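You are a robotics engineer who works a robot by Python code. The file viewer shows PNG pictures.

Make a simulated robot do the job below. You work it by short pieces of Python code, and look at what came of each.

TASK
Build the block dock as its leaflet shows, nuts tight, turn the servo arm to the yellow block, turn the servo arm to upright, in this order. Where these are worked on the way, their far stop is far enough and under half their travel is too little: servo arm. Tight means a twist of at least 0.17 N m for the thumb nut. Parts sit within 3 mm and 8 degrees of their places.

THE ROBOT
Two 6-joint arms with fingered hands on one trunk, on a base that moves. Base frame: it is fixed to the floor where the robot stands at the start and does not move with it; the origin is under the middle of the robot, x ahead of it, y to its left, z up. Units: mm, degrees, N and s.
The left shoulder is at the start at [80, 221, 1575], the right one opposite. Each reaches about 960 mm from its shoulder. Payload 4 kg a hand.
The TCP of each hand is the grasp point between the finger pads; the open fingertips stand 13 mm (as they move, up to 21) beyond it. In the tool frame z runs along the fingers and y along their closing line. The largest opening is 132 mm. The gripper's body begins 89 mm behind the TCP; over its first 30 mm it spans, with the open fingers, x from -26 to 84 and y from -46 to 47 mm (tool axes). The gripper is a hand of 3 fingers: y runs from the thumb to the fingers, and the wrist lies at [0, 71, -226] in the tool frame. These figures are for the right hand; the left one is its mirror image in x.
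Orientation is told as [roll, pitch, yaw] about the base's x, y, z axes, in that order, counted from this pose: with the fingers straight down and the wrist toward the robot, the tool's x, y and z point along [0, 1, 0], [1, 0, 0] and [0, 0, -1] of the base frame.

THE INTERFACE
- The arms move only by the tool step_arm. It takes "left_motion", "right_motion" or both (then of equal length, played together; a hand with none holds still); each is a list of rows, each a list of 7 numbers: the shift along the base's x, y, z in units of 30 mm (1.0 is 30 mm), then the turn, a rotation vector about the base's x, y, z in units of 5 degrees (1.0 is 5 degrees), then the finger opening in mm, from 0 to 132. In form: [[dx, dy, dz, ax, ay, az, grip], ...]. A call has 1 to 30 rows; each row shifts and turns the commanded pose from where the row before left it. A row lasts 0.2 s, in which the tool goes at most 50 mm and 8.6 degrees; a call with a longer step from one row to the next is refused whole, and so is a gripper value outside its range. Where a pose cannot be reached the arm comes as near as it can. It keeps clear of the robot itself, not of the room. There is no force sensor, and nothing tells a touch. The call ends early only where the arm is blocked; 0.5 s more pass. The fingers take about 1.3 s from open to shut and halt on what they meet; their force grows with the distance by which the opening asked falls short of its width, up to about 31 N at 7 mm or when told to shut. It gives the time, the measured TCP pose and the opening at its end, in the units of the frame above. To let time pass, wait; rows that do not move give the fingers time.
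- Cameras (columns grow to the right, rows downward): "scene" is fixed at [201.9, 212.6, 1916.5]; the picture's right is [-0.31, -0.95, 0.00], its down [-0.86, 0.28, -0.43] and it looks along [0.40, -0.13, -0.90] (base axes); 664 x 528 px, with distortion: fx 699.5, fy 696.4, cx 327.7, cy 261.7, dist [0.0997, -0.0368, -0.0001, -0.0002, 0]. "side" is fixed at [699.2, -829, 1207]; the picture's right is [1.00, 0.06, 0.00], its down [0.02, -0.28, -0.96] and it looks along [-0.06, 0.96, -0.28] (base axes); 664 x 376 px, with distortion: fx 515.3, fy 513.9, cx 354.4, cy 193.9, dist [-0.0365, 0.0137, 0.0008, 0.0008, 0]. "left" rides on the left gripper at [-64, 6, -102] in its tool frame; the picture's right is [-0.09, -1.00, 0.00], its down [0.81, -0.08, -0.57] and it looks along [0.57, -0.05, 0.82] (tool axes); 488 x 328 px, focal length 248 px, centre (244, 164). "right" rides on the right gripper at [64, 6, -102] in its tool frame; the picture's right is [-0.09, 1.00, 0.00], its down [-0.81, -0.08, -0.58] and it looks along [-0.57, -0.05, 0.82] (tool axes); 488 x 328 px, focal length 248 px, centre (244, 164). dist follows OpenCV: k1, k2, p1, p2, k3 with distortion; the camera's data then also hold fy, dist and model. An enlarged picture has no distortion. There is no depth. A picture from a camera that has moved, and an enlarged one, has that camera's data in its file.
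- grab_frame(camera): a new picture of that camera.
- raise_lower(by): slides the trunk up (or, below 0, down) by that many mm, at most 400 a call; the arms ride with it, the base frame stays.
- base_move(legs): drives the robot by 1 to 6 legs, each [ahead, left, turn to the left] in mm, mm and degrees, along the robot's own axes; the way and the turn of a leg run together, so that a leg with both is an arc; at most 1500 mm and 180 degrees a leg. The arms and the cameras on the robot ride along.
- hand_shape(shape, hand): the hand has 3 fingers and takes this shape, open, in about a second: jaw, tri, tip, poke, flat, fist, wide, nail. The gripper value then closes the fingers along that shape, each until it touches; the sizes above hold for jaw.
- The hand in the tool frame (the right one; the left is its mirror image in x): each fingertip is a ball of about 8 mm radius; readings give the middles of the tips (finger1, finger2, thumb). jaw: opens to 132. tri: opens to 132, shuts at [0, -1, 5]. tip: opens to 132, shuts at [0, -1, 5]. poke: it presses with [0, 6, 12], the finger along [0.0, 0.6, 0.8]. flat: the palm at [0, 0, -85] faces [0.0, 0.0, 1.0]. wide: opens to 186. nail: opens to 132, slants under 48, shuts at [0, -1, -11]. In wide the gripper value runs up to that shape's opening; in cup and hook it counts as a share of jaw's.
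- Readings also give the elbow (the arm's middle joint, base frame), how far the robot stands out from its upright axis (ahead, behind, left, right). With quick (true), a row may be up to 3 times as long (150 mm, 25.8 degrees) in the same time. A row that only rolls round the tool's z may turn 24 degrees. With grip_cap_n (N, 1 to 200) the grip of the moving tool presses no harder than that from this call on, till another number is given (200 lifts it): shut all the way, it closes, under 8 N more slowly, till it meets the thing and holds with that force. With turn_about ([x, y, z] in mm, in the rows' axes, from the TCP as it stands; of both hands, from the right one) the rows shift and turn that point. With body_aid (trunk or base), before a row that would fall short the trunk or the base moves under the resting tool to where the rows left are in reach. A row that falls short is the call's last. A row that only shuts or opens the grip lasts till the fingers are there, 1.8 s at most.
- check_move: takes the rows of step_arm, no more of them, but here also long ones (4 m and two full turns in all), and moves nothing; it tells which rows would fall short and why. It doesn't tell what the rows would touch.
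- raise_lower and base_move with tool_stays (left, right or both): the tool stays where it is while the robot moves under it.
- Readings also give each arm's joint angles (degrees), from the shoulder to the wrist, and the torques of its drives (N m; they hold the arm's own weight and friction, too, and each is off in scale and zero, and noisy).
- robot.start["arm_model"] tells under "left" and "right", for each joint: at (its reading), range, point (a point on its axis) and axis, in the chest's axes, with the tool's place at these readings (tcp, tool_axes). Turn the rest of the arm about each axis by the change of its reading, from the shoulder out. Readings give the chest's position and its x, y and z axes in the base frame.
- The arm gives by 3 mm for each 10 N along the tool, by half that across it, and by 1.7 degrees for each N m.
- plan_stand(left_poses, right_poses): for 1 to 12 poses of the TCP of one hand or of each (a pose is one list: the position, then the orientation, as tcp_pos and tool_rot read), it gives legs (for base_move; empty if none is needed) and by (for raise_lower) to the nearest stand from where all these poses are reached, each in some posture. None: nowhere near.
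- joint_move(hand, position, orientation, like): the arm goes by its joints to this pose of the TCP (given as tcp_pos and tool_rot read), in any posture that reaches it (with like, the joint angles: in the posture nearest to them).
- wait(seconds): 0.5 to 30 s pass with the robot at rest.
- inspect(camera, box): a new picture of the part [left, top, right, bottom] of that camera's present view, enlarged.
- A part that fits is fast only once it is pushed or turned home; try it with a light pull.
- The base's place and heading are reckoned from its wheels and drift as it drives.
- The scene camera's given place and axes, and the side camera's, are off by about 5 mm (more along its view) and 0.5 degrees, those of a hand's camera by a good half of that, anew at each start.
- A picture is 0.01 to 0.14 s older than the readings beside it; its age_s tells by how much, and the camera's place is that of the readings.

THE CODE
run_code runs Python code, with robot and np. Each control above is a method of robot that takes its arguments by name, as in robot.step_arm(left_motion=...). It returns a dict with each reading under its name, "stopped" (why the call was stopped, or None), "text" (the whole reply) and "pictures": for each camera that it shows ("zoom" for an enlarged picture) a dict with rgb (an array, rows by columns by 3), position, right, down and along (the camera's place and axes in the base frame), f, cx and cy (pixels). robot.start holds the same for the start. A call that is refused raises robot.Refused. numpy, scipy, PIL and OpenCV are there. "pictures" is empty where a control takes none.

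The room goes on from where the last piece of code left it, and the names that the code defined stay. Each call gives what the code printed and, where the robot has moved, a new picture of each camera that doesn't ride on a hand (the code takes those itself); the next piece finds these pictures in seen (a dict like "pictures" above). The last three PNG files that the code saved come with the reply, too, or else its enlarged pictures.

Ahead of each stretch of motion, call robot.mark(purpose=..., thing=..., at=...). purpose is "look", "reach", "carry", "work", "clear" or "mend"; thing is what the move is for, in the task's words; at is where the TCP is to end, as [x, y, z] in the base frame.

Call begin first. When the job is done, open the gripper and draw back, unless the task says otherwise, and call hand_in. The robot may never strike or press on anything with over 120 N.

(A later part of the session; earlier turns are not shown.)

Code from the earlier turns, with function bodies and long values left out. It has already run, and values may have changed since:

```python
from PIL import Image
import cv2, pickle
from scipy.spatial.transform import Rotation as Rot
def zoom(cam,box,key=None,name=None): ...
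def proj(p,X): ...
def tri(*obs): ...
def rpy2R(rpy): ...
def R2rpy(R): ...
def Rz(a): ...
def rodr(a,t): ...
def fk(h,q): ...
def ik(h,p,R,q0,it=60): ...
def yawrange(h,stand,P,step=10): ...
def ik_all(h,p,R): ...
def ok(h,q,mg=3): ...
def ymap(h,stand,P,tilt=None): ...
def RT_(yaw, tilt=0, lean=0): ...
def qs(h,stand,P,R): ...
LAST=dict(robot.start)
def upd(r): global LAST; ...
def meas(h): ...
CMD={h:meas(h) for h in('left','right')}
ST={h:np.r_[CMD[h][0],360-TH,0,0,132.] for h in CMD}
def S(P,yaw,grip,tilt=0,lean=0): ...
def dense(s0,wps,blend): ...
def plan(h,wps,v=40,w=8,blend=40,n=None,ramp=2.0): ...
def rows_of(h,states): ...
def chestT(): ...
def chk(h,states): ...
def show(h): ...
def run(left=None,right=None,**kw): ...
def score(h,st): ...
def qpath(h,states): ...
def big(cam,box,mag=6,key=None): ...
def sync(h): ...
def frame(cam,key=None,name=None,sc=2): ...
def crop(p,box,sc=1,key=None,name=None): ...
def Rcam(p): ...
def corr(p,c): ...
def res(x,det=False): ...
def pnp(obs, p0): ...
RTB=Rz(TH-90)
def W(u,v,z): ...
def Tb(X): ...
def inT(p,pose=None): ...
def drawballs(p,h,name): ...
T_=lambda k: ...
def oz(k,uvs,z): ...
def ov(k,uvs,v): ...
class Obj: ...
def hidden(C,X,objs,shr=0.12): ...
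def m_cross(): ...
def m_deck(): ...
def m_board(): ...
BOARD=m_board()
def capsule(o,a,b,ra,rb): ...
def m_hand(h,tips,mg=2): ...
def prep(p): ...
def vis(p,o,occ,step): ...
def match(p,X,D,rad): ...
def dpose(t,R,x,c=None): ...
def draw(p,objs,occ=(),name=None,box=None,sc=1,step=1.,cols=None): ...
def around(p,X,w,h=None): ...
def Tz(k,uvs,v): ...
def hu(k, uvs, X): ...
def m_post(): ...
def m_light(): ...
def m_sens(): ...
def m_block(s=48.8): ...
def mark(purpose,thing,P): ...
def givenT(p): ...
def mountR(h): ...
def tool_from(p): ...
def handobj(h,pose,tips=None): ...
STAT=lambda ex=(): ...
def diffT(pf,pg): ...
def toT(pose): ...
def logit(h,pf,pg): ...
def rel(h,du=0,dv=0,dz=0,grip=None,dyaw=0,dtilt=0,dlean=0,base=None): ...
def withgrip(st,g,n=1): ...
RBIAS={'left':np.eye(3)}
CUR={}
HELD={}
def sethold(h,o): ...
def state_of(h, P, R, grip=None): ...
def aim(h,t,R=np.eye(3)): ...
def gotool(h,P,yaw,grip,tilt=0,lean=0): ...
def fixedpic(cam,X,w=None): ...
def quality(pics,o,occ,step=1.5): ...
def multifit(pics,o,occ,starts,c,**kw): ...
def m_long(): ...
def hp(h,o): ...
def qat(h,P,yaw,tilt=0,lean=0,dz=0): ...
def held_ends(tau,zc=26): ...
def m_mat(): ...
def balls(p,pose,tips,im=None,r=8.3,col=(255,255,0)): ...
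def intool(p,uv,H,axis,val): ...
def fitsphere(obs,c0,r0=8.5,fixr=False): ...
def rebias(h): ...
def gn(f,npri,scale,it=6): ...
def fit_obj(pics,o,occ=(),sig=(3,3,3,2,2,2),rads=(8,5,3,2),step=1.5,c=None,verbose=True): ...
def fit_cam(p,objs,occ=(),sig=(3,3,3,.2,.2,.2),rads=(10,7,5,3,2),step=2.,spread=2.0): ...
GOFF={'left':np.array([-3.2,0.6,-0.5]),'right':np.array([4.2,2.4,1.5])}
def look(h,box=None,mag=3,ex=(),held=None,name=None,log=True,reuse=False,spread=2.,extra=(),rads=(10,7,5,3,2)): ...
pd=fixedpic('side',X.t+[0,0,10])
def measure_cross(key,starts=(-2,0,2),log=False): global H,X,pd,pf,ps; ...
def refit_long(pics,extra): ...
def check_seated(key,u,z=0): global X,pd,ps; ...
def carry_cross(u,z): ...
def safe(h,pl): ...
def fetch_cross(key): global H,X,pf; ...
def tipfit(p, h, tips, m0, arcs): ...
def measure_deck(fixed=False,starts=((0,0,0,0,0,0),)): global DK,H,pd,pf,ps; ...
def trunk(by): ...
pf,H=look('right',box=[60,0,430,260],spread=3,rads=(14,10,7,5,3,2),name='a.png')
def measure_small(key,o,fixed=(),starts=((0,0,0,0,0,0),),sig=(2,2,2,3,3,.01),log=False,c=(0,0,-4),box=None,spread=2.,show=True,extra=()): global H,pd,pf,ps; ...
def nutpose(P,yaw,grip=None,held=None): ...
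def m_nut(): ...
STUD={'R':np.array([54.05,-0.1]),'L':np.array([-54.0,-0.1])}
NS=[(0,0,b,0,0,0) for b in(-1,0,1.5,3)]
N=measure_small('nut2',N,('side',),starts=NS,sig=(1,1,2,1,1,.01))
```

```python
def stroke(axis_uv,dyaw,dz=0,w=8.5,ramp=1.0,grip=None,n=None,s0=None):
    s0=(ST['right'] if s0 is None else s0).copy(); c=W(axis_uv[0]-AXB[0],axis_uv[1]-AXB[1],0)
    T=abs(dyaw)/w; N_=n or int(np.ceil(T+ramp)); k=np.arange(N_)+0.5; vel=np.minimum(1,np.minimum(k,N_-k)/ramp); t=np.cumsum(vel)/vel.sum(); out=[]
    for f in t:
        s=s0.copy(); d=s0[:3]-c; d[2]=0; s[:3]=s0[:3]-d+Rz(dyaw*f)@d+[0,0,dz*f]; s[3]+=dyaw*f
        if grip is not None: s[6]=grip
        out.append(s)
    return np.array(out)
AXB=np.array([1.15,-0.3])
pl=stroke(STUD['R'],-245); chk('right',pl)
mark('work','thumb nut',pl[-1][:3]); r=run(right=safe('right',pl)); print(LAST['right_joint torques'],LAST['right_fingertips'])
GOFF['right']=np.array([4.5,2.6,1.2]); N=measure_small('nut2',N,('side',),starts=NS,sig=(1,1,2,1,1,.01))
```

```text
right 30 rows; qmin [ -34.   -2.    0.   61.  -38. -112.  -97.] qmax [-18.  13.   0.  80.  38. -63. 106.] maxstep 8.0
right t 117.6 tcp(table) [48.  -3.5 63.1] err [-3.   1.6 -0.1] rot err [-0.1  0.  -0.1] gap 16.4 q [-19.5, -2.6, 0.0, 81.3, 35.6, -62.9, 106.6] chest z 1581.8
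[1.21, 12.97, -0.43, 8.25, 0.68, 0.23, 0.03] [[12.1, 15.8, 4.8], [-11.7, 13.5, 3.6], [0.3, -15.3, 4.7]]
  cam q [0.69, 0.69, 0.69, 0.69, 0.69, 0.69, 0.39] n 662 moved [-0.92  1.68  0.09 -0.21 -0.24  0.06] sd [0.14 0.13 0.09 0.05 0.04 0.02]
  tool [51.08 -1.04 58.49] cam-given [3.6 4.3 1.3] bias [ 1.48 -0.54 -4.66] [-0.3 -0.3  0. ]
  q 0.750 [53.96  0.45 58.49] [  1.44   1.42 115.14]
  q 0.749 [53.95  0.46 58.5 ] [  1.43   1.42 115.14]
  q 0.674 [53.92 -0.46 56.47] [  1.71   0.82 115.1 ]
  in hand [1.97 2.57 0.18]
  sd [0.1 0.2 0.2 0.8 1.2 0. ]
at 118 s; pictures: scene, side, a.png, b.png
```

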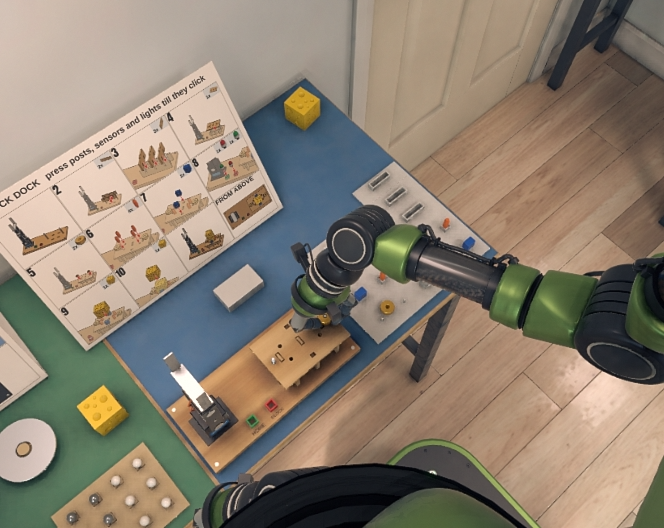

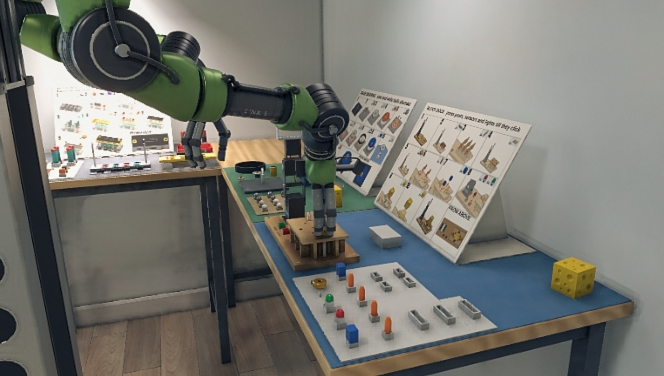

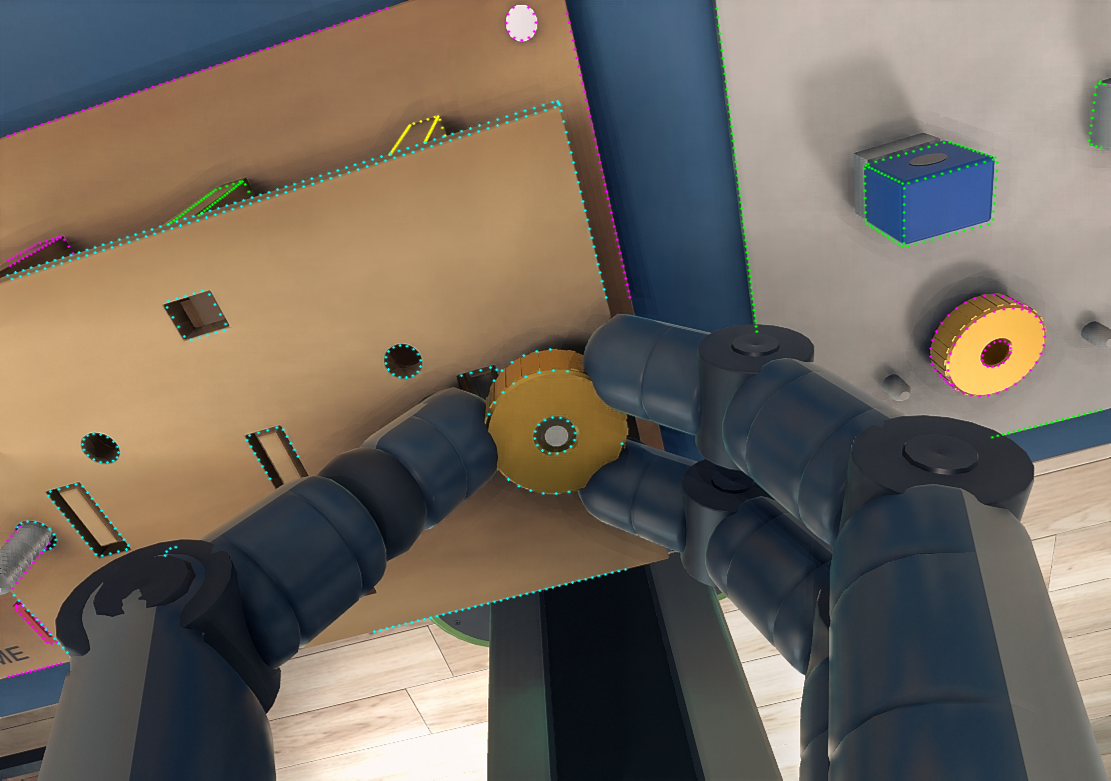

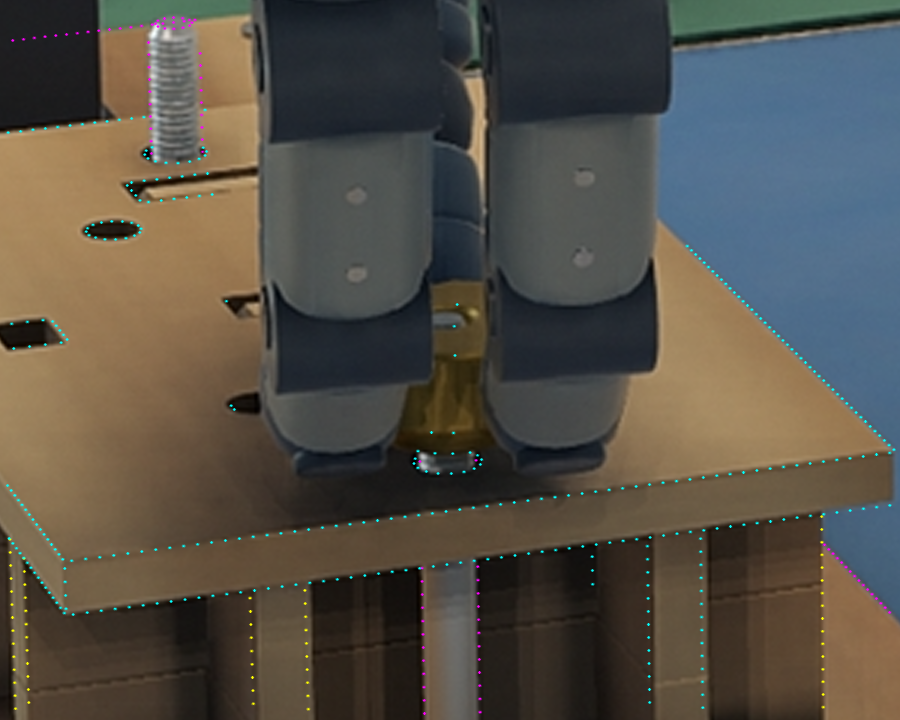

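```python
NO=np.array([0.3,2.8,2.0])     # the nut's top centre in the tool frame while turning
def run_about(states,off=NO,**kw):
    h='right'; p,R=CMD[h]; q=p+R@off; ta=R@off; rows=[]
    for s in states:
        R2=RT_(*s[3:6]); q2=s[:3]+R2@off; d=(q2-q)/30; d[np.abs(d)<1e-6]=0; rv=Rot.from_matrix(R2@R.T).as_rotvec(degrees=True)/5; rv[np.abs(rv)<1e-6]=0
        rows.append([float(x) for x in(*d,*rv,s[6])]); q,R=q2,R2
    r=upd(robot.step_arm(right_motion=rows,turn_about=[float(x) for x in ta],**kw)); ST[h]=states[-1].copy(); CMD[h]=(ST[h][:3].copy(),RT_(*ST[h][3:6]))
    if r['stopped']: print('STOPPED',r['stopped'],r['text'])
    show(h); print('   torques',LAST['right_joint torques'],'tips',LAST['right_fingertips']); return r
ZB=-5.2
def onaxis(uv,ztop,yaw,grip):
    R=RT_(yaw); return S(W(uv[0]-AXB[0],uv[1]-AXB[1],ztop-ZB)-R@NO,yaw,grip)
def ramped(a,b,w,ramp=1.5):
    n=int(np.ceil(abs(b-a)/w+ramp)); k=np.arange(n)+0.5; v=np.minimum(1,np.minimum(k,n-k)/ramp); return a+(b-a)*np.cumsum(v)/v.sum()
def regrip(uv,ztop,yaw1,cap=15):
    y0=ST['right'][3]; o=ST['right'].copy(); o[6]=40
    st=[o,onaxis(uv,ztop+3,y0,42)]+[onaxis(uv,ztop+3,y,42) for y in ramped(y0,yaw1,20)]+[onaxis(uv,ztop,yaw1,36),onaxis(uv,ztop,yaw1,0)]
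    return run_about(safe('right',np.array(st)),grip_cap_n=cap)
def turn(uv,ztop,yaw1,w=12,**kw):
    return run_about(safe('right',np.array([onaxis(uv,ztop,y,0) for y in ramped(ST['right'][3],yaw1,w)])),**kw)
mark('work','thumb nut',W(54,0,63))
regrip(STUD['R'],58.1,525)
GOFF['right']=np.array([3,-0.5,1.2]); HELD['right']=(NO.copy(),(RTB.T@RT_(525)).T)
N=measure_small('nut2',N,('side',),starts=NS,sig=(1,1,2,.5,.5,.01))
```

```text
right 19 rows; qmin [ -36.   -5.    0.   60.  -41. -115. -118.] qmax [-16.  15.   0.  84.  41. -55. 106.] maxstep 18.0
Traceback (most recent call last):
  File "code91", line 23, in <module>
    regrip(STUD['R'],58.1,525)
    ~~~~~~^^^^^^^^^^^^^^^^^^^^
  File "code91", line 19, in regrip
    return run_about(safe('right',np.array(st)),grip_cap_n=cap)
                     ~~~~^^^^^^^^^^^^^^^^^^^^^^
  File "code68", line 5, in safe
    if not okk: chk(h,pl); raise Exception('path out of range')
                           ^^^^^^^^^^^^^^^^^^^^^^^^^^^^^^^^^^^^
Exception: path out of range
at 118 s; pictures: none, as the robot has not moved
```

```python
def safe(h,pl):
    Q=qpath(h,pl); okk=(not np.isnan(Q).any()) and np.abs(Q[:,5]).max()<115 and np.abs(Q[:,6]).max()<170 and Q[:,3].max()<146
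    if not okk: chk(h,pl); raise Exception('path out of range')
    return pl
def regrip(uv,ztop,yaw1,cap=15,lift=1.5):
    y0=ST['right'][3]; o=ST['right'].copy(); o[6]=40
    st=[o,onaxis(uv,ztop+lift,y0,42)]+[onaxis(uv,ztop+lift,y,42) for y in ramped(y0,yaw1,20)]+[onaxis(uv,ztop,yaw1,36),onaxis(uv,ztop,yaw1,0)]
    return run_about(safe('right',np.array(st)),grip_cap_n=cap)
regrip(STUD['R'],58.1,525)
GOFF['right']=np.array([3,-0.5,1.2]); HELD['right']=(NO.copy(),(RTB.T@RT_(525)).T)
N=measure_small('nut2',N,('side',),starts=NS,sig=(1,1,2,.5,.5,.01))
```

```text
right t 123.8 tcp(table) [51.7  1.5 64.8] err [-1.5  1.7 -0.5] rot err [ 0.1  0.  -0.3] gap 16.9 q [-34.1, -4.5, 0.0, 82.8, -36.1, -55.1, -116.4] chest z 1581.8
   torques [2.22, 13.38, -0.33, 8.97, -0.1, 0.45, -0.12] tips [[12.6, 17.3, 4.9], [-11.3, 15.8, 4.6], [-0.1, -15.3, 4.2]]
  cam q [0.74, 0.74, 0.74, 0.74, 0.74, 0.74, 0.27] n 573 moved [ 1.6   0.59 -0.43 -0.05  0.22 -0.02] sd [0.13 0.26 0.12 0.08 0.05 0.04]
  tool [54.32  3.34 59.74] cam-given [4.6 0.1 0.8] bias [ 0.98  0.35 -5.56] [-0.1  0.1 -0.1]
  q 0.655 [54.23 -0.18 58.72] [-0.13 -0.65 -0.08]
  q 0.654 [54.24 -0.18 58.72] [-0.13 -0.64 -0.09]
  q 0.654 [54.24 -0.18 58.73] [-0.13 -0.64 -0.09]
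  in hand [0.83 3.41 1.02]
  sd [0.1 0.1 0.1 0.7 0.5 0. ]
at 124 s; pictures: scene, side, a.png, b.png
```

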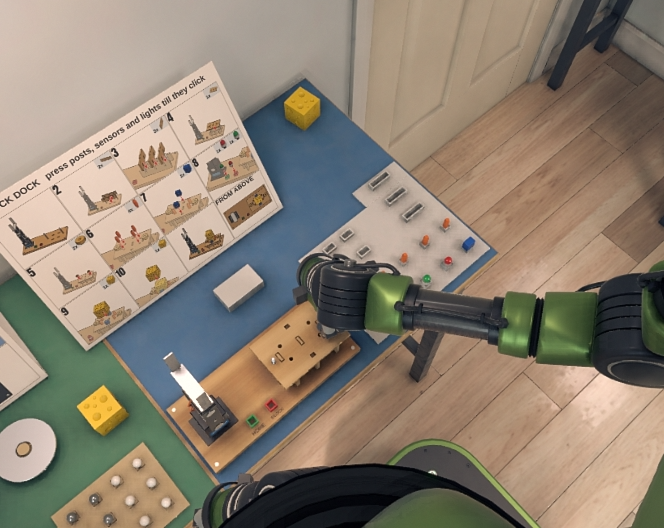

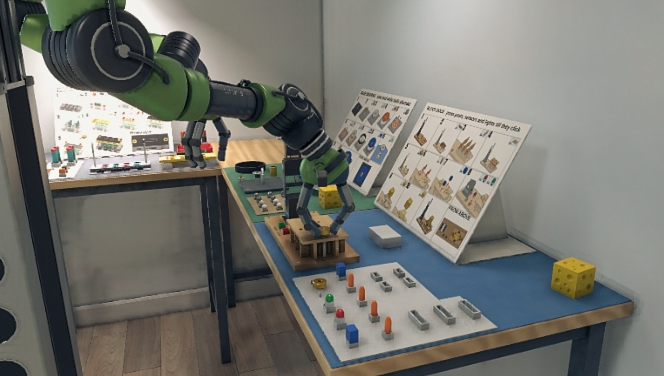

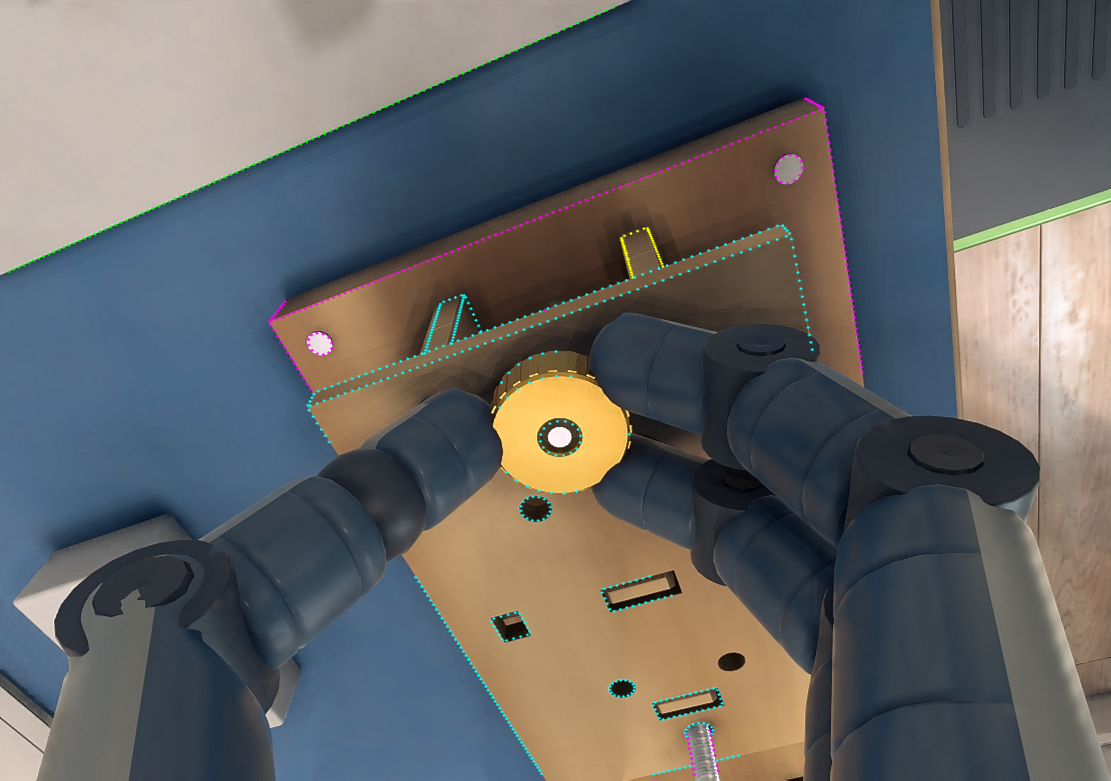

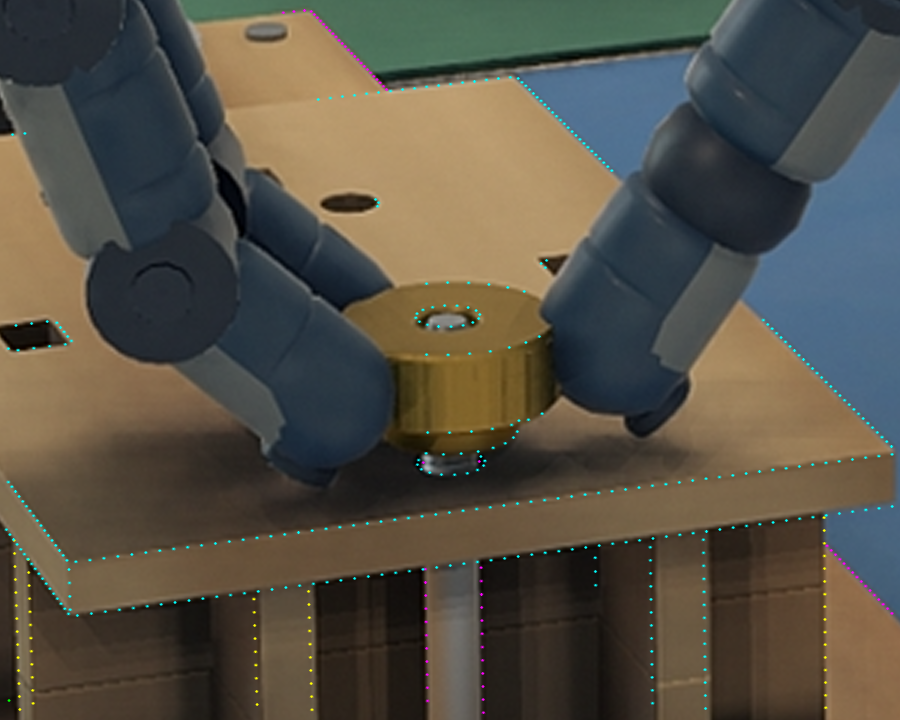

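```python
HIST=[]
def nut_end(key,uv):
    global N
    GOFF['right']=np.array([4.2,3.3,1.2]); HELD['right']=(NO.copy(),(RTB.T@RT_(ST['right'][3])).T)
    N=measure_small(key,N,('side',),starts=NS,sig=(1,1,2,.5,.5,.01)); 
turn(STUD['R'],58.1,225); nut_end('nut2',STUD['R'])
```

```text
right t 129.8 tcp(table) [48.9  1.  64.9] err [-0.9  1.9 -0.4] rot err [-0.1  0.  -0.2] gap 15.7 q [-22.5, -6.8, 0.0, 85.1, 21.5, -42.9, 145.9] chest z 1582.5
   torques [-0.3, 11.89, -1.02, 9.81, 0.63, 0.59, 0.36] tips [[12.1, 15.4, 4.7], [-11.3, 15.8, 4.6], [-0.1, -15.3, 4.2]]
  cam q [0.76, 0.76, 0.76, 0.76, 0.5, 0.49, 0.3] n 643 moved [-0.32 -0.83 -0.18 -0.36 -0.06  0.15] sd [0.13 0.15 0.11 0.06 0.05 0.02]
  tool [52.23  2.6  59.51] cam-given [3.9 2.5 1. ] bias [ 1.52  0.63 -5.79] [-0.5 -0.2  0.1]
  q 0.733 [54.04  0.52 57.3 ] [-1.23  0.19  0.05]
  q 0.732 [54.04  0.52 57.31] [-1.23  0.19  0.06]
  q 0.732 [54.05  0.52 57.32] [-1.23  0.19  0.06]
  in hand [-0.19  2.73  2.23]
  sd [0.2 0.1 0.3 0.7 0.9 0. ]
at 130 s; pictures: scene, side, a.png, b.png
```

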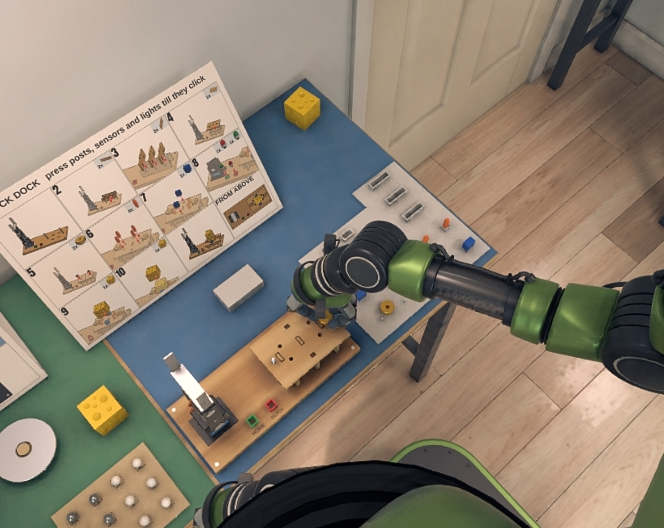

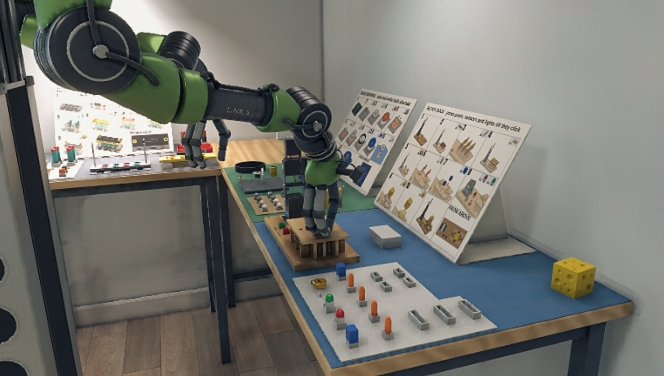

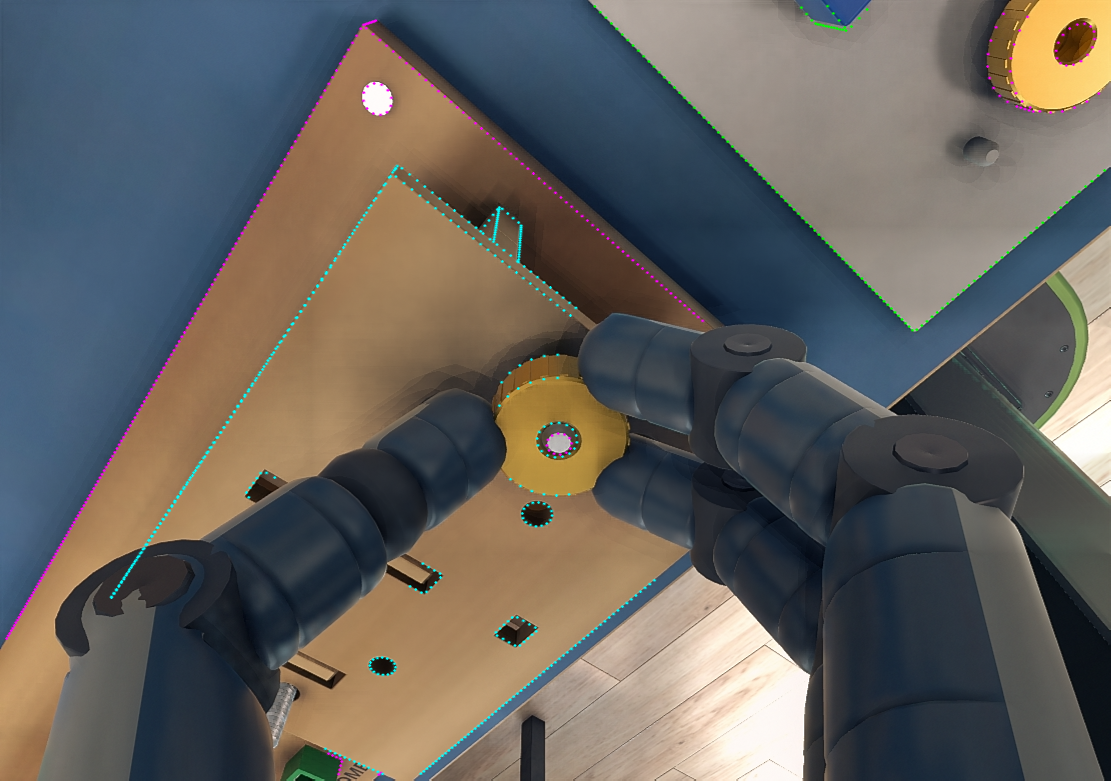

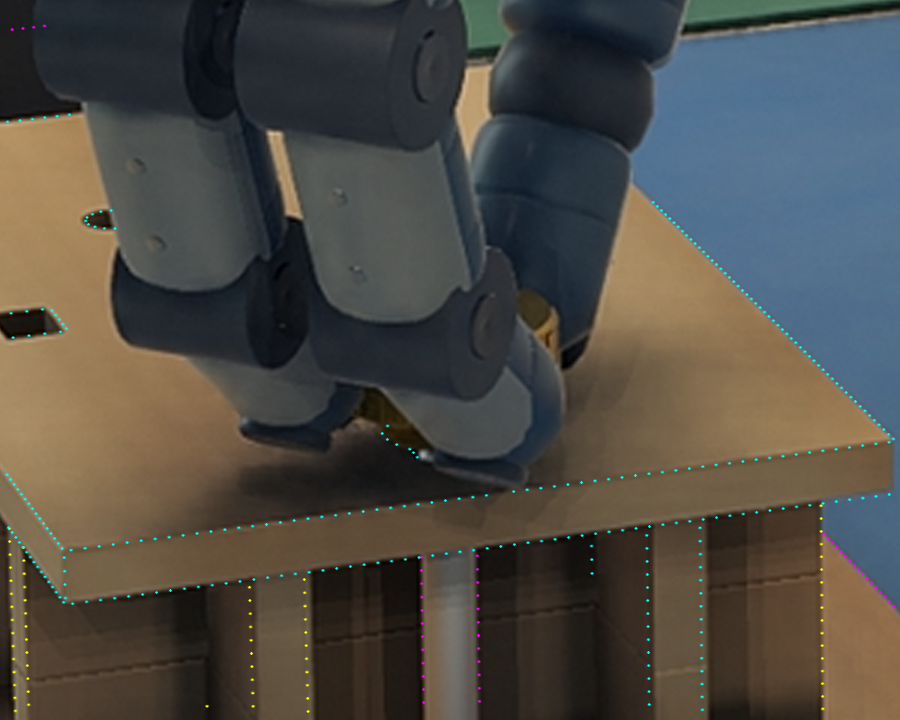

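```python
def nut_start(key):
    global N
    GOFF['right']=np.array([3.5,0,1.0]); HELD['right']=(NO.copy(),(RTB.T@RT_(ST['right'][3])).T)
    N=measure_small(key,N,('side',),starts=NS,sig=(1,1,2,.5,.5,.01),show=False); draw(pd,[N,BOARD],[H],'b.png',box=around(pd,N.t+[0,0,-8],200,130),sc=4,step=2)
regrip(STUD['R'],57.1,525); nut_start('nut2')
```

```text
right t 136.9 tcp(table) [50.7  0.6 64.8] err [-2.4  2.6  0.5] rot err [-0.   0.1 -0.3] gap 18.0 q [-34.2, -4.5, 0.0, 82.7, -36.1, -55.2, -116.1] chest z 1582.9
   torques [0.83, 11.88, -0.54, 9.48, 0.02, 0.31, 0.0] tips [[12.1, 17.5, 3.7], [-12.1, 14.8, 5.6], [0.6, -16.1, 2.3]]
  cam q [0.73, 0.73, 0.73, 0.73, 0.73, 0.42, 0.26] n 571 moved [ 0.96 -1.46  0.22 -0.12  0.15 -0.05] sd [0.13 0.27 0.12 0.08 0.05 0.04]
  tool [53.51  2.3  59.  ] cam-given [ 4.5 -1.5  1.2] bias [ 0.18 -0.68 -5.3 ] [-0.2  0.2 -0.2]
  q 0.674 [54.2  -0.16 57.81] [-0.   -0.62 -0.2 ]
  q 0.674 [54.2  -0.16 57.81] [-0.   -0.62 -0.2 ]
  q 0.673 [54.21 -0.16 57.81] [-0.   -0.62 -0.21]
  in hand [1.31 2.19 1.2 ]
  sd [0.1 0.1 0.1 0.7 0.5 0. ]
at 137 s; pictures: scene, side, b.png
```

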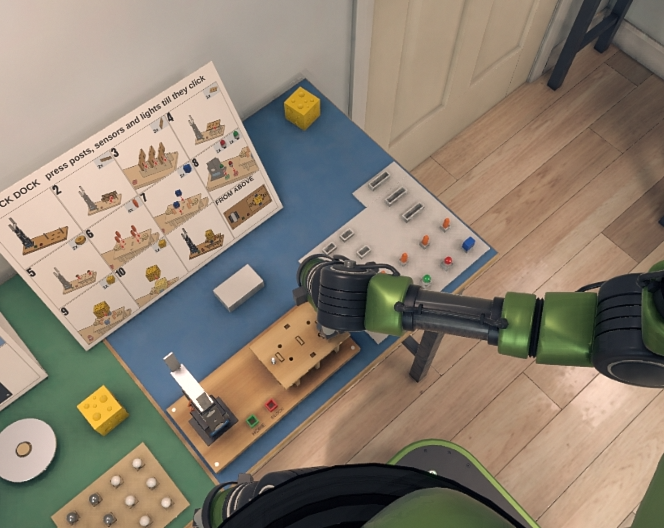

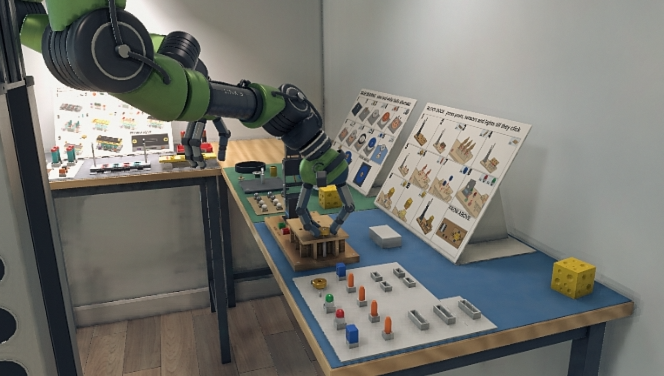

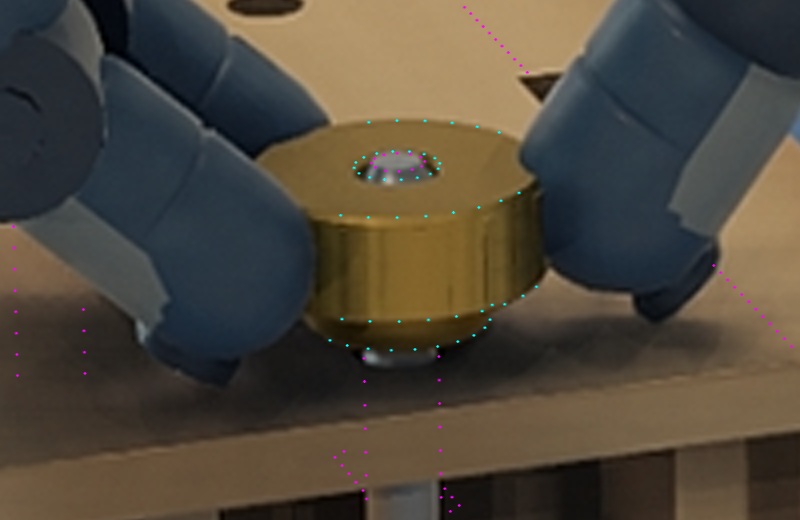

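```python
turn(STUD['R'],57.1,225); regrip(STUD['R'],56.3,525)
turn(STUD['R'],56.3,225); regrip(STUD['R'],55.6,525); nut_start('nut2')
```

```text
right t 143.0 tcp(table) [48.8 -0.8 64.9] err [-2.8  1.9  0.6] rot err [-0.   0.2 -0.3] gap 16.5 q [-22.5, -6.8, 0.0, 84.9, 21.9, -42.6, 145.7] chest z 1582.9
   torques [1.3, 15.88, -0.69, 10.79, 0.01, 1.9, -0.28] tips [[12.5, 16.8, 5.4], [-12.2, 15.2, 5.0], [0.7, -14.8, 3.3]]
right t 149.7 tcp(table) [51.2  1.7 62.8] err [-1.2  2.1 -0.7] rot err [ 0.1  0.  -0.5] gap 15.2 q [-34.1, -4.5, 0.0, 82.4, -36.4, -55.1, -115.8] chest z 1582.6
   torques [1.92, 12.81, -0.91, 8.88, 0.04, 0.32, -0.1] tips [[12.5, 16.8, 5.4], [-11.0, 16.1, 4.7], [-0.1, -15.3, 4.1]]
right t 155.8 tcp(table) [47.7 -0.2 63.5] err [-2.2  3.   0. ] rot err [ 0.   0.  -0.4] gap 14.2 q [-22.6, -6.8, 0.0, 84.8, 21.7, -42.3, 145.8] chest z 1582.6
   torques [1.35, 14.04, -0.41, 11.27, 0.29, 1.41, -0.04] tips [[12.5, 16.8, 5.4], [-11.0, 16.1, 4.7], [-0.1, -15.3, 4.1]]
right t 162.1 tcp(table) [52.1  0.6 62.5] err [-2.4  1.3 -0.3] rot err [ 0.1 -0.3 -0.4] gap 14.9 q [-34.2, -4.5, 0.0, 82.4, -36.5, -55.0, -115.7] chest z 1582.1
   torques [2.64, 11.03, 0.03, 7.88, -0.01, 0.17, -0.04] tips [[11.8, 17.2, 5.9], [-13.1, 16.7, 6.4], [0.6, -16.3, 4.5]]
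  cam q [0.66, 0.66, 0.66, 0.66, 0.66, 0.39, 0.29] n 564 moved [ 0.79 -1.9  -0.97  0.05  0.17  0.07] sd [0.14 0.28 0.12 0.09 0.05 0.04]
  tool [54.86  2.43 56.87] cam-given [ 4.3 -1.9  0. ] bias [ 1.52 -0.55 -5.93] [-0.   0.1 -0.3]
  q 0.731 [54.49 -0.32 56.29] [ 0.04 -0.76 -0.26]
  q 0.731 [54.49 -0.32 56.29] [ 0.04 -0.76 -0.26]
  q 0.730 [54.49 -0.32 56.29] [ 0.02 -0.76 -0.26]
  in hand [0.37 2.75 0.58]
  sd [0.1 0.1 0.1 0.7 0.5 0. ]
at 162 s; pictures: scene, side, b.png
```

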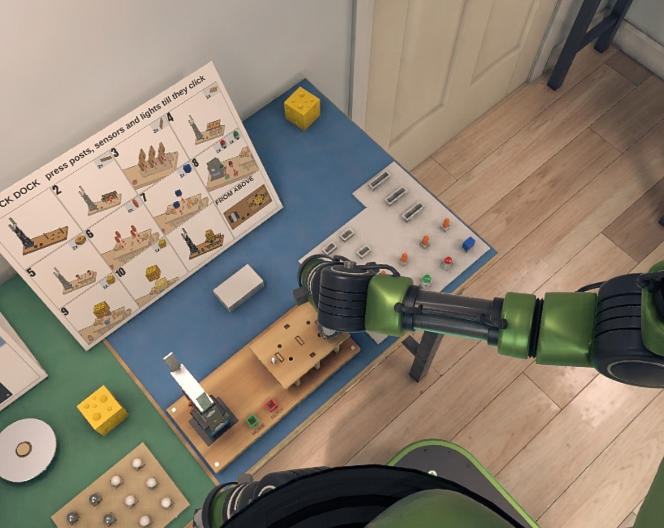

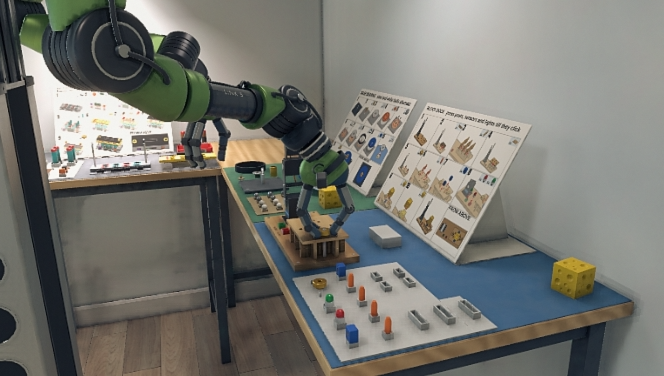

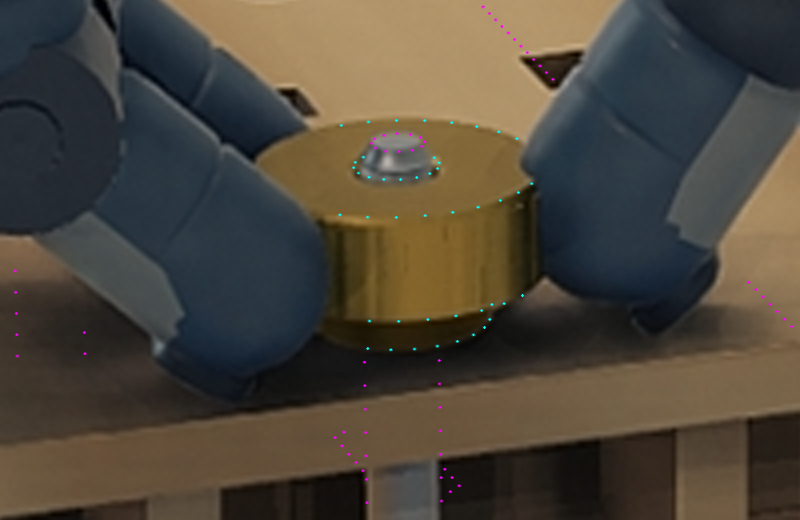

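```python
import inspect
print(HIST if len(str(HIST))<600 else '')
mark('work','thumb nut',ST['right'][:3])
r=turn(STUD['R'],56.2,225)
nut_end('nut2',STUD['R'])
print(Rot.from_matrix(RBIAS['right']).as_rotvec(degrees=True))
```

```text
[]
right t 168.5 tcp(table) [47.8 -1.6 62.1] err [-3.5  2.9 -1.3] rot err [-0.1  0.1 -0.4] gap 15.8 q [-22.6, -6.7, 0.0, 84.6, 21.6, -42.3, 146.0] chest z 1582.1
   torques [1.93, 15.1, 0.19, 9.47, 0.4, 1.47, 0.03] tips [[11.7, 16.4, 5.2], [-12.5, 14.8, 5.2], [-0.2, -15.3, 3.9]]
  cam q [0.73, 0.73, 0.73, 0.73, 0.73, 0.53, 0.15] n 626 moved [ 1.37 -0.33 -0.61 -0.26  0.01  0.21] sd [0.14 0.16 0.11 0.06 0.05 0.02]
  tool [51.61  2.01 57.2 ] cam-given [5.6 3.  0.6] bias [ 0.9   0.04 -6.2 ] [-0.3  0.  -0.1]
  q 0.760 [54.13  0.39 54.77] [-1.2   0.32 -0.09]
  q 0.747 [54.22  0.44 54.94] [-1.17  0.31 -0.09]
  q 0.747 [54.1   0.37 54.69] [-1.17  0.36 -0.08]
  in hand [0.66 2.92 2.44]
  sd [0.2 0.2 0.4 0.7 0.8 0. ]
[-0.3  0.  -0.1]
at 169 s; pictures: scene, side, a.png, b.png
```

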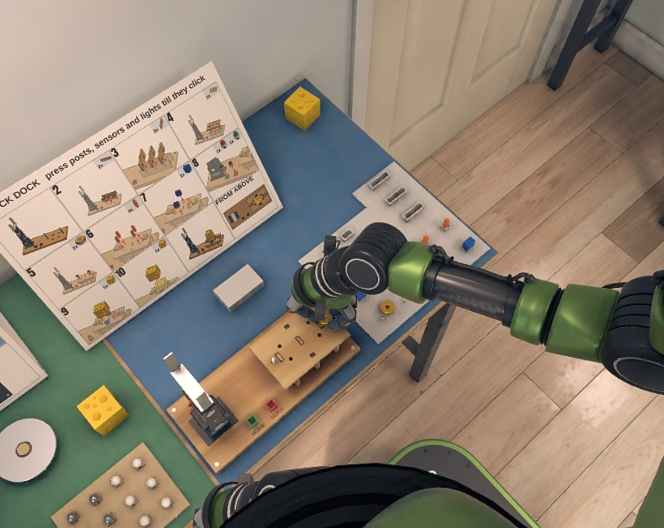

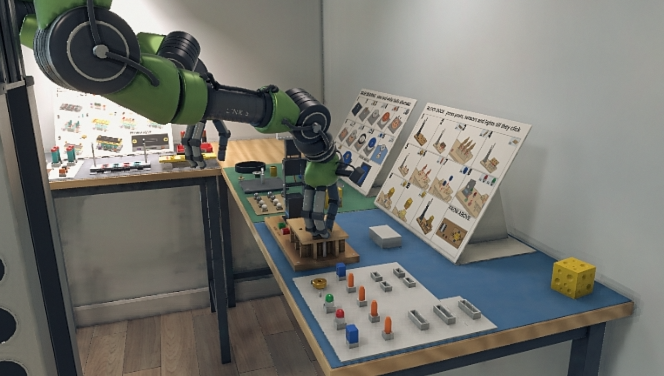

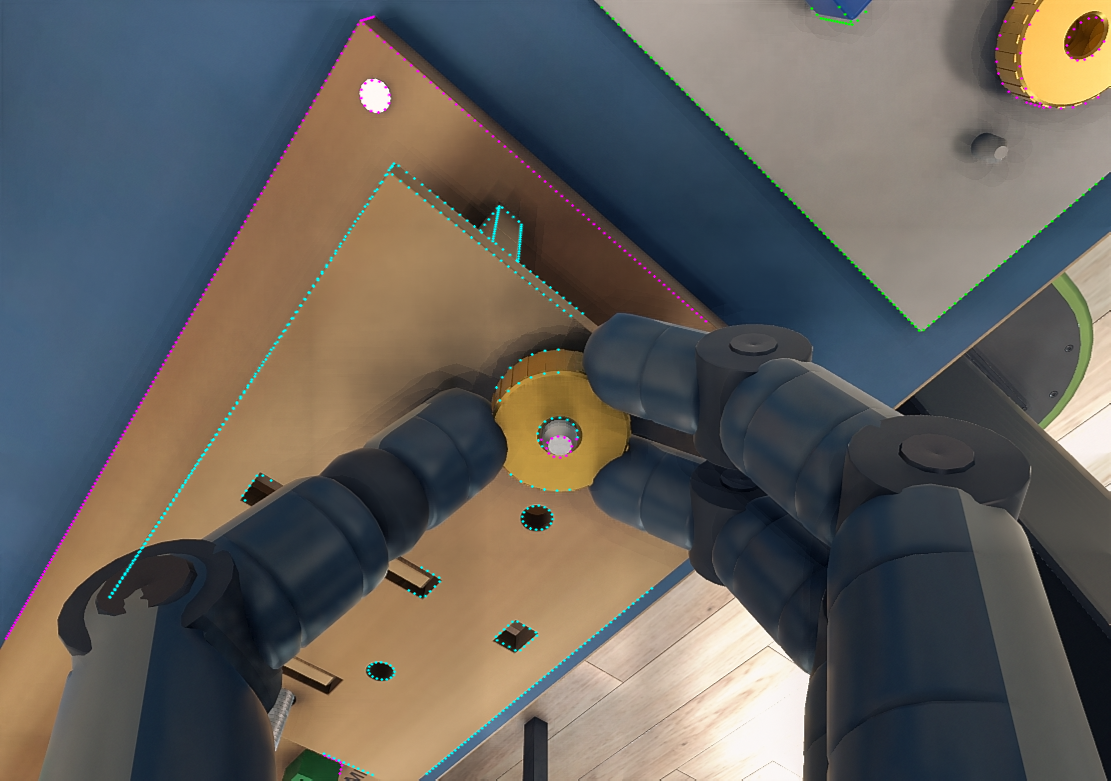

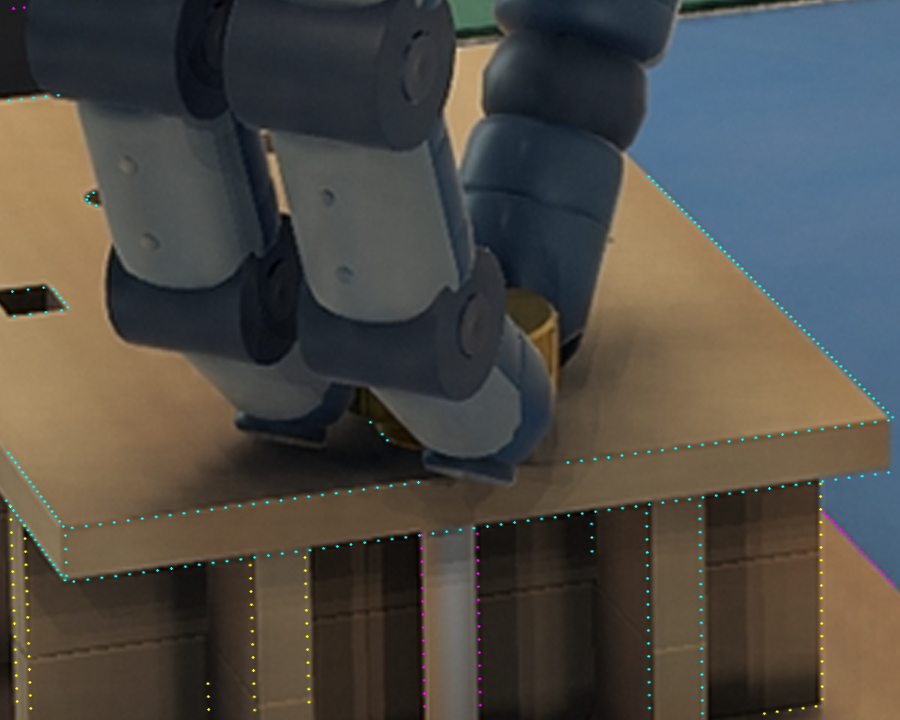

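```python
def nutpic(name=None):
    c=proj(dict(CUR['right'][0]),N.t); p=CUR['right'][0]
    # pixel in the plain hand picture
    x=(c[0]-p['cx'])/p['f']*248+244; y=(c[1]-p['cy'])/p['f']*248+164
    z=zoom('right',[x-40.6,y-32,x+40.6,y+22.6]); 
    if name: 
        im=Image.fromarray(np.asarray(z['rgb']).astype(np.uint8)); im.resize((im.width*2,im.height*2),Image.BICUBIC).save(name)
    return z
z0=nutpic('a.png'); print(z0['rgb'].shape,z0['f'])
g=np.asarray(z0['rgb']).astype(np.float32).mean(2); hpass=g-cv2.GaussianBlur(g,(0,0),8)
Image.fromarray(cv2.resize((128+hpass*10).clip(0,255).astype(np.uint8),None,fx=2,fy=2,interpolation=cv2.INTER_CUBIC)).save('b.png')
```

```text
(328, 488, 3) 1491.0
at 169 s; pictures: a.png, b.png
```

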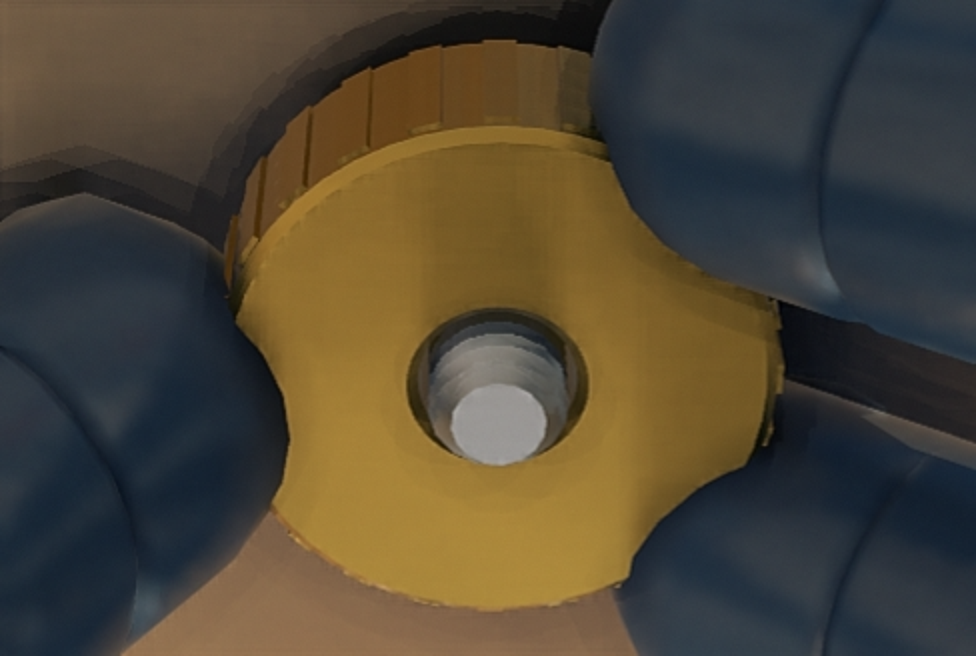

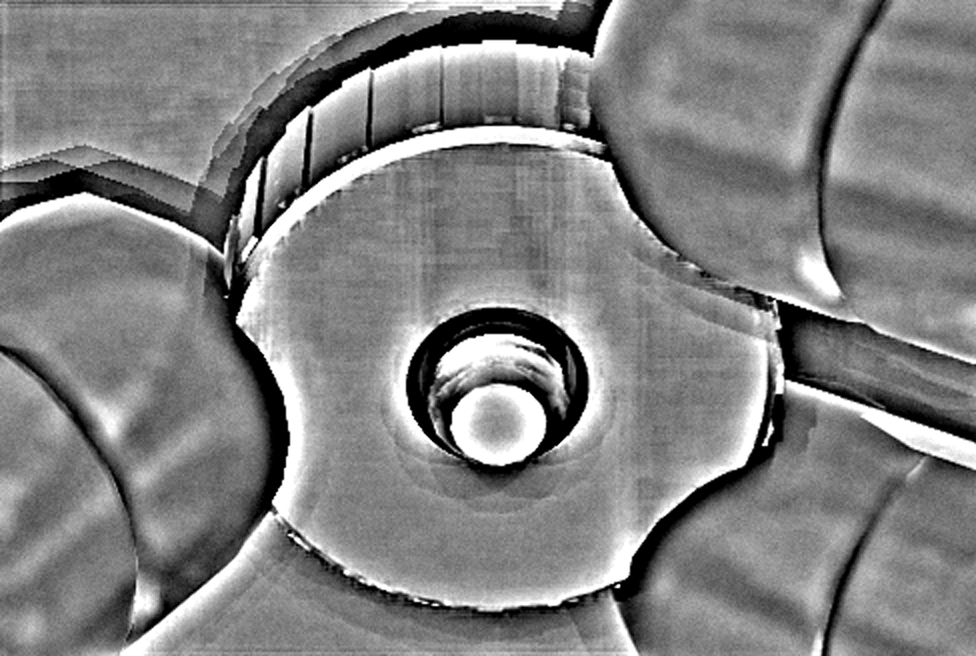

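```python
def nutpic(name=None):
    return zoom('right',NPB)
c=proj(dict(CUR['right'][0]),N.t); p=CUR['right'][0]; x=(c[0]-p['cx'])/p['f']*248+244; y=(c[1]-p['cy'])/p['f']*248+164
NPB=[x-40.6,y-32,x+40.6,y+22.6]
def stack(zs,name='a.png',rows=(0,200)):
    ims=[np.asarray(z['rgb']).astype(np.uint8)[rows[0]:rows[1]] for z in zs]; im=np.vstack(ims).astype(np.float32); im=(255*(im/255)**0.7).astype(np.uint8)
    Image.fromarray(cv2.resize(im,None,fx=2,fy=2,interpolation=cv2.INTER_CUBIC)).save(name)
mark('work','thumb nut',ST['right'][:3])
regrip(STUD['R'],56.0,525,cap=18)
za=nutpic()
turn(STUD['R'],56.0,408)
zb_=nutpic()
stack([za,zb_])
```

```text
right t 175.6 tcp(table) [50.6 -0.3 63.9] err [-3.2  2.8  0.7] rot err [-0.   0.3 -0.5] gap 16.4 q [-34.1, -4.4, 0.0, 82.4, -36.1, -55.1, -116.0] chest z 1582.1
   torques [2.71, 13.37, -0.68, 9.43, -0.3, 0.51, 0.03] tips [[11.7, 16.4, 5.2], [-11.7, 13.7, 5.0], [0.4, -16.4, 3.0]]
right t 178.6 tcp(table) [50.9 -5.  63.6] err [-3.5  4.3  0.4] rot err [-0.3  0.1 -0.4] gap 16.4 q [-30.0, 14.2, 0.0, 59.7, -12.7, -112.1, -19.0] chest z 1582.2
   torques [5.02, 22.81, -0.75, 9.05, -1.19, -0.29, 1.04] tips [[11.4, 11.6, 5.0], [-12.3, 17.2, 4.6], [-0.1, -15.1, 3.0]]
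at 179 s; pictures: scene, side, a.png
```

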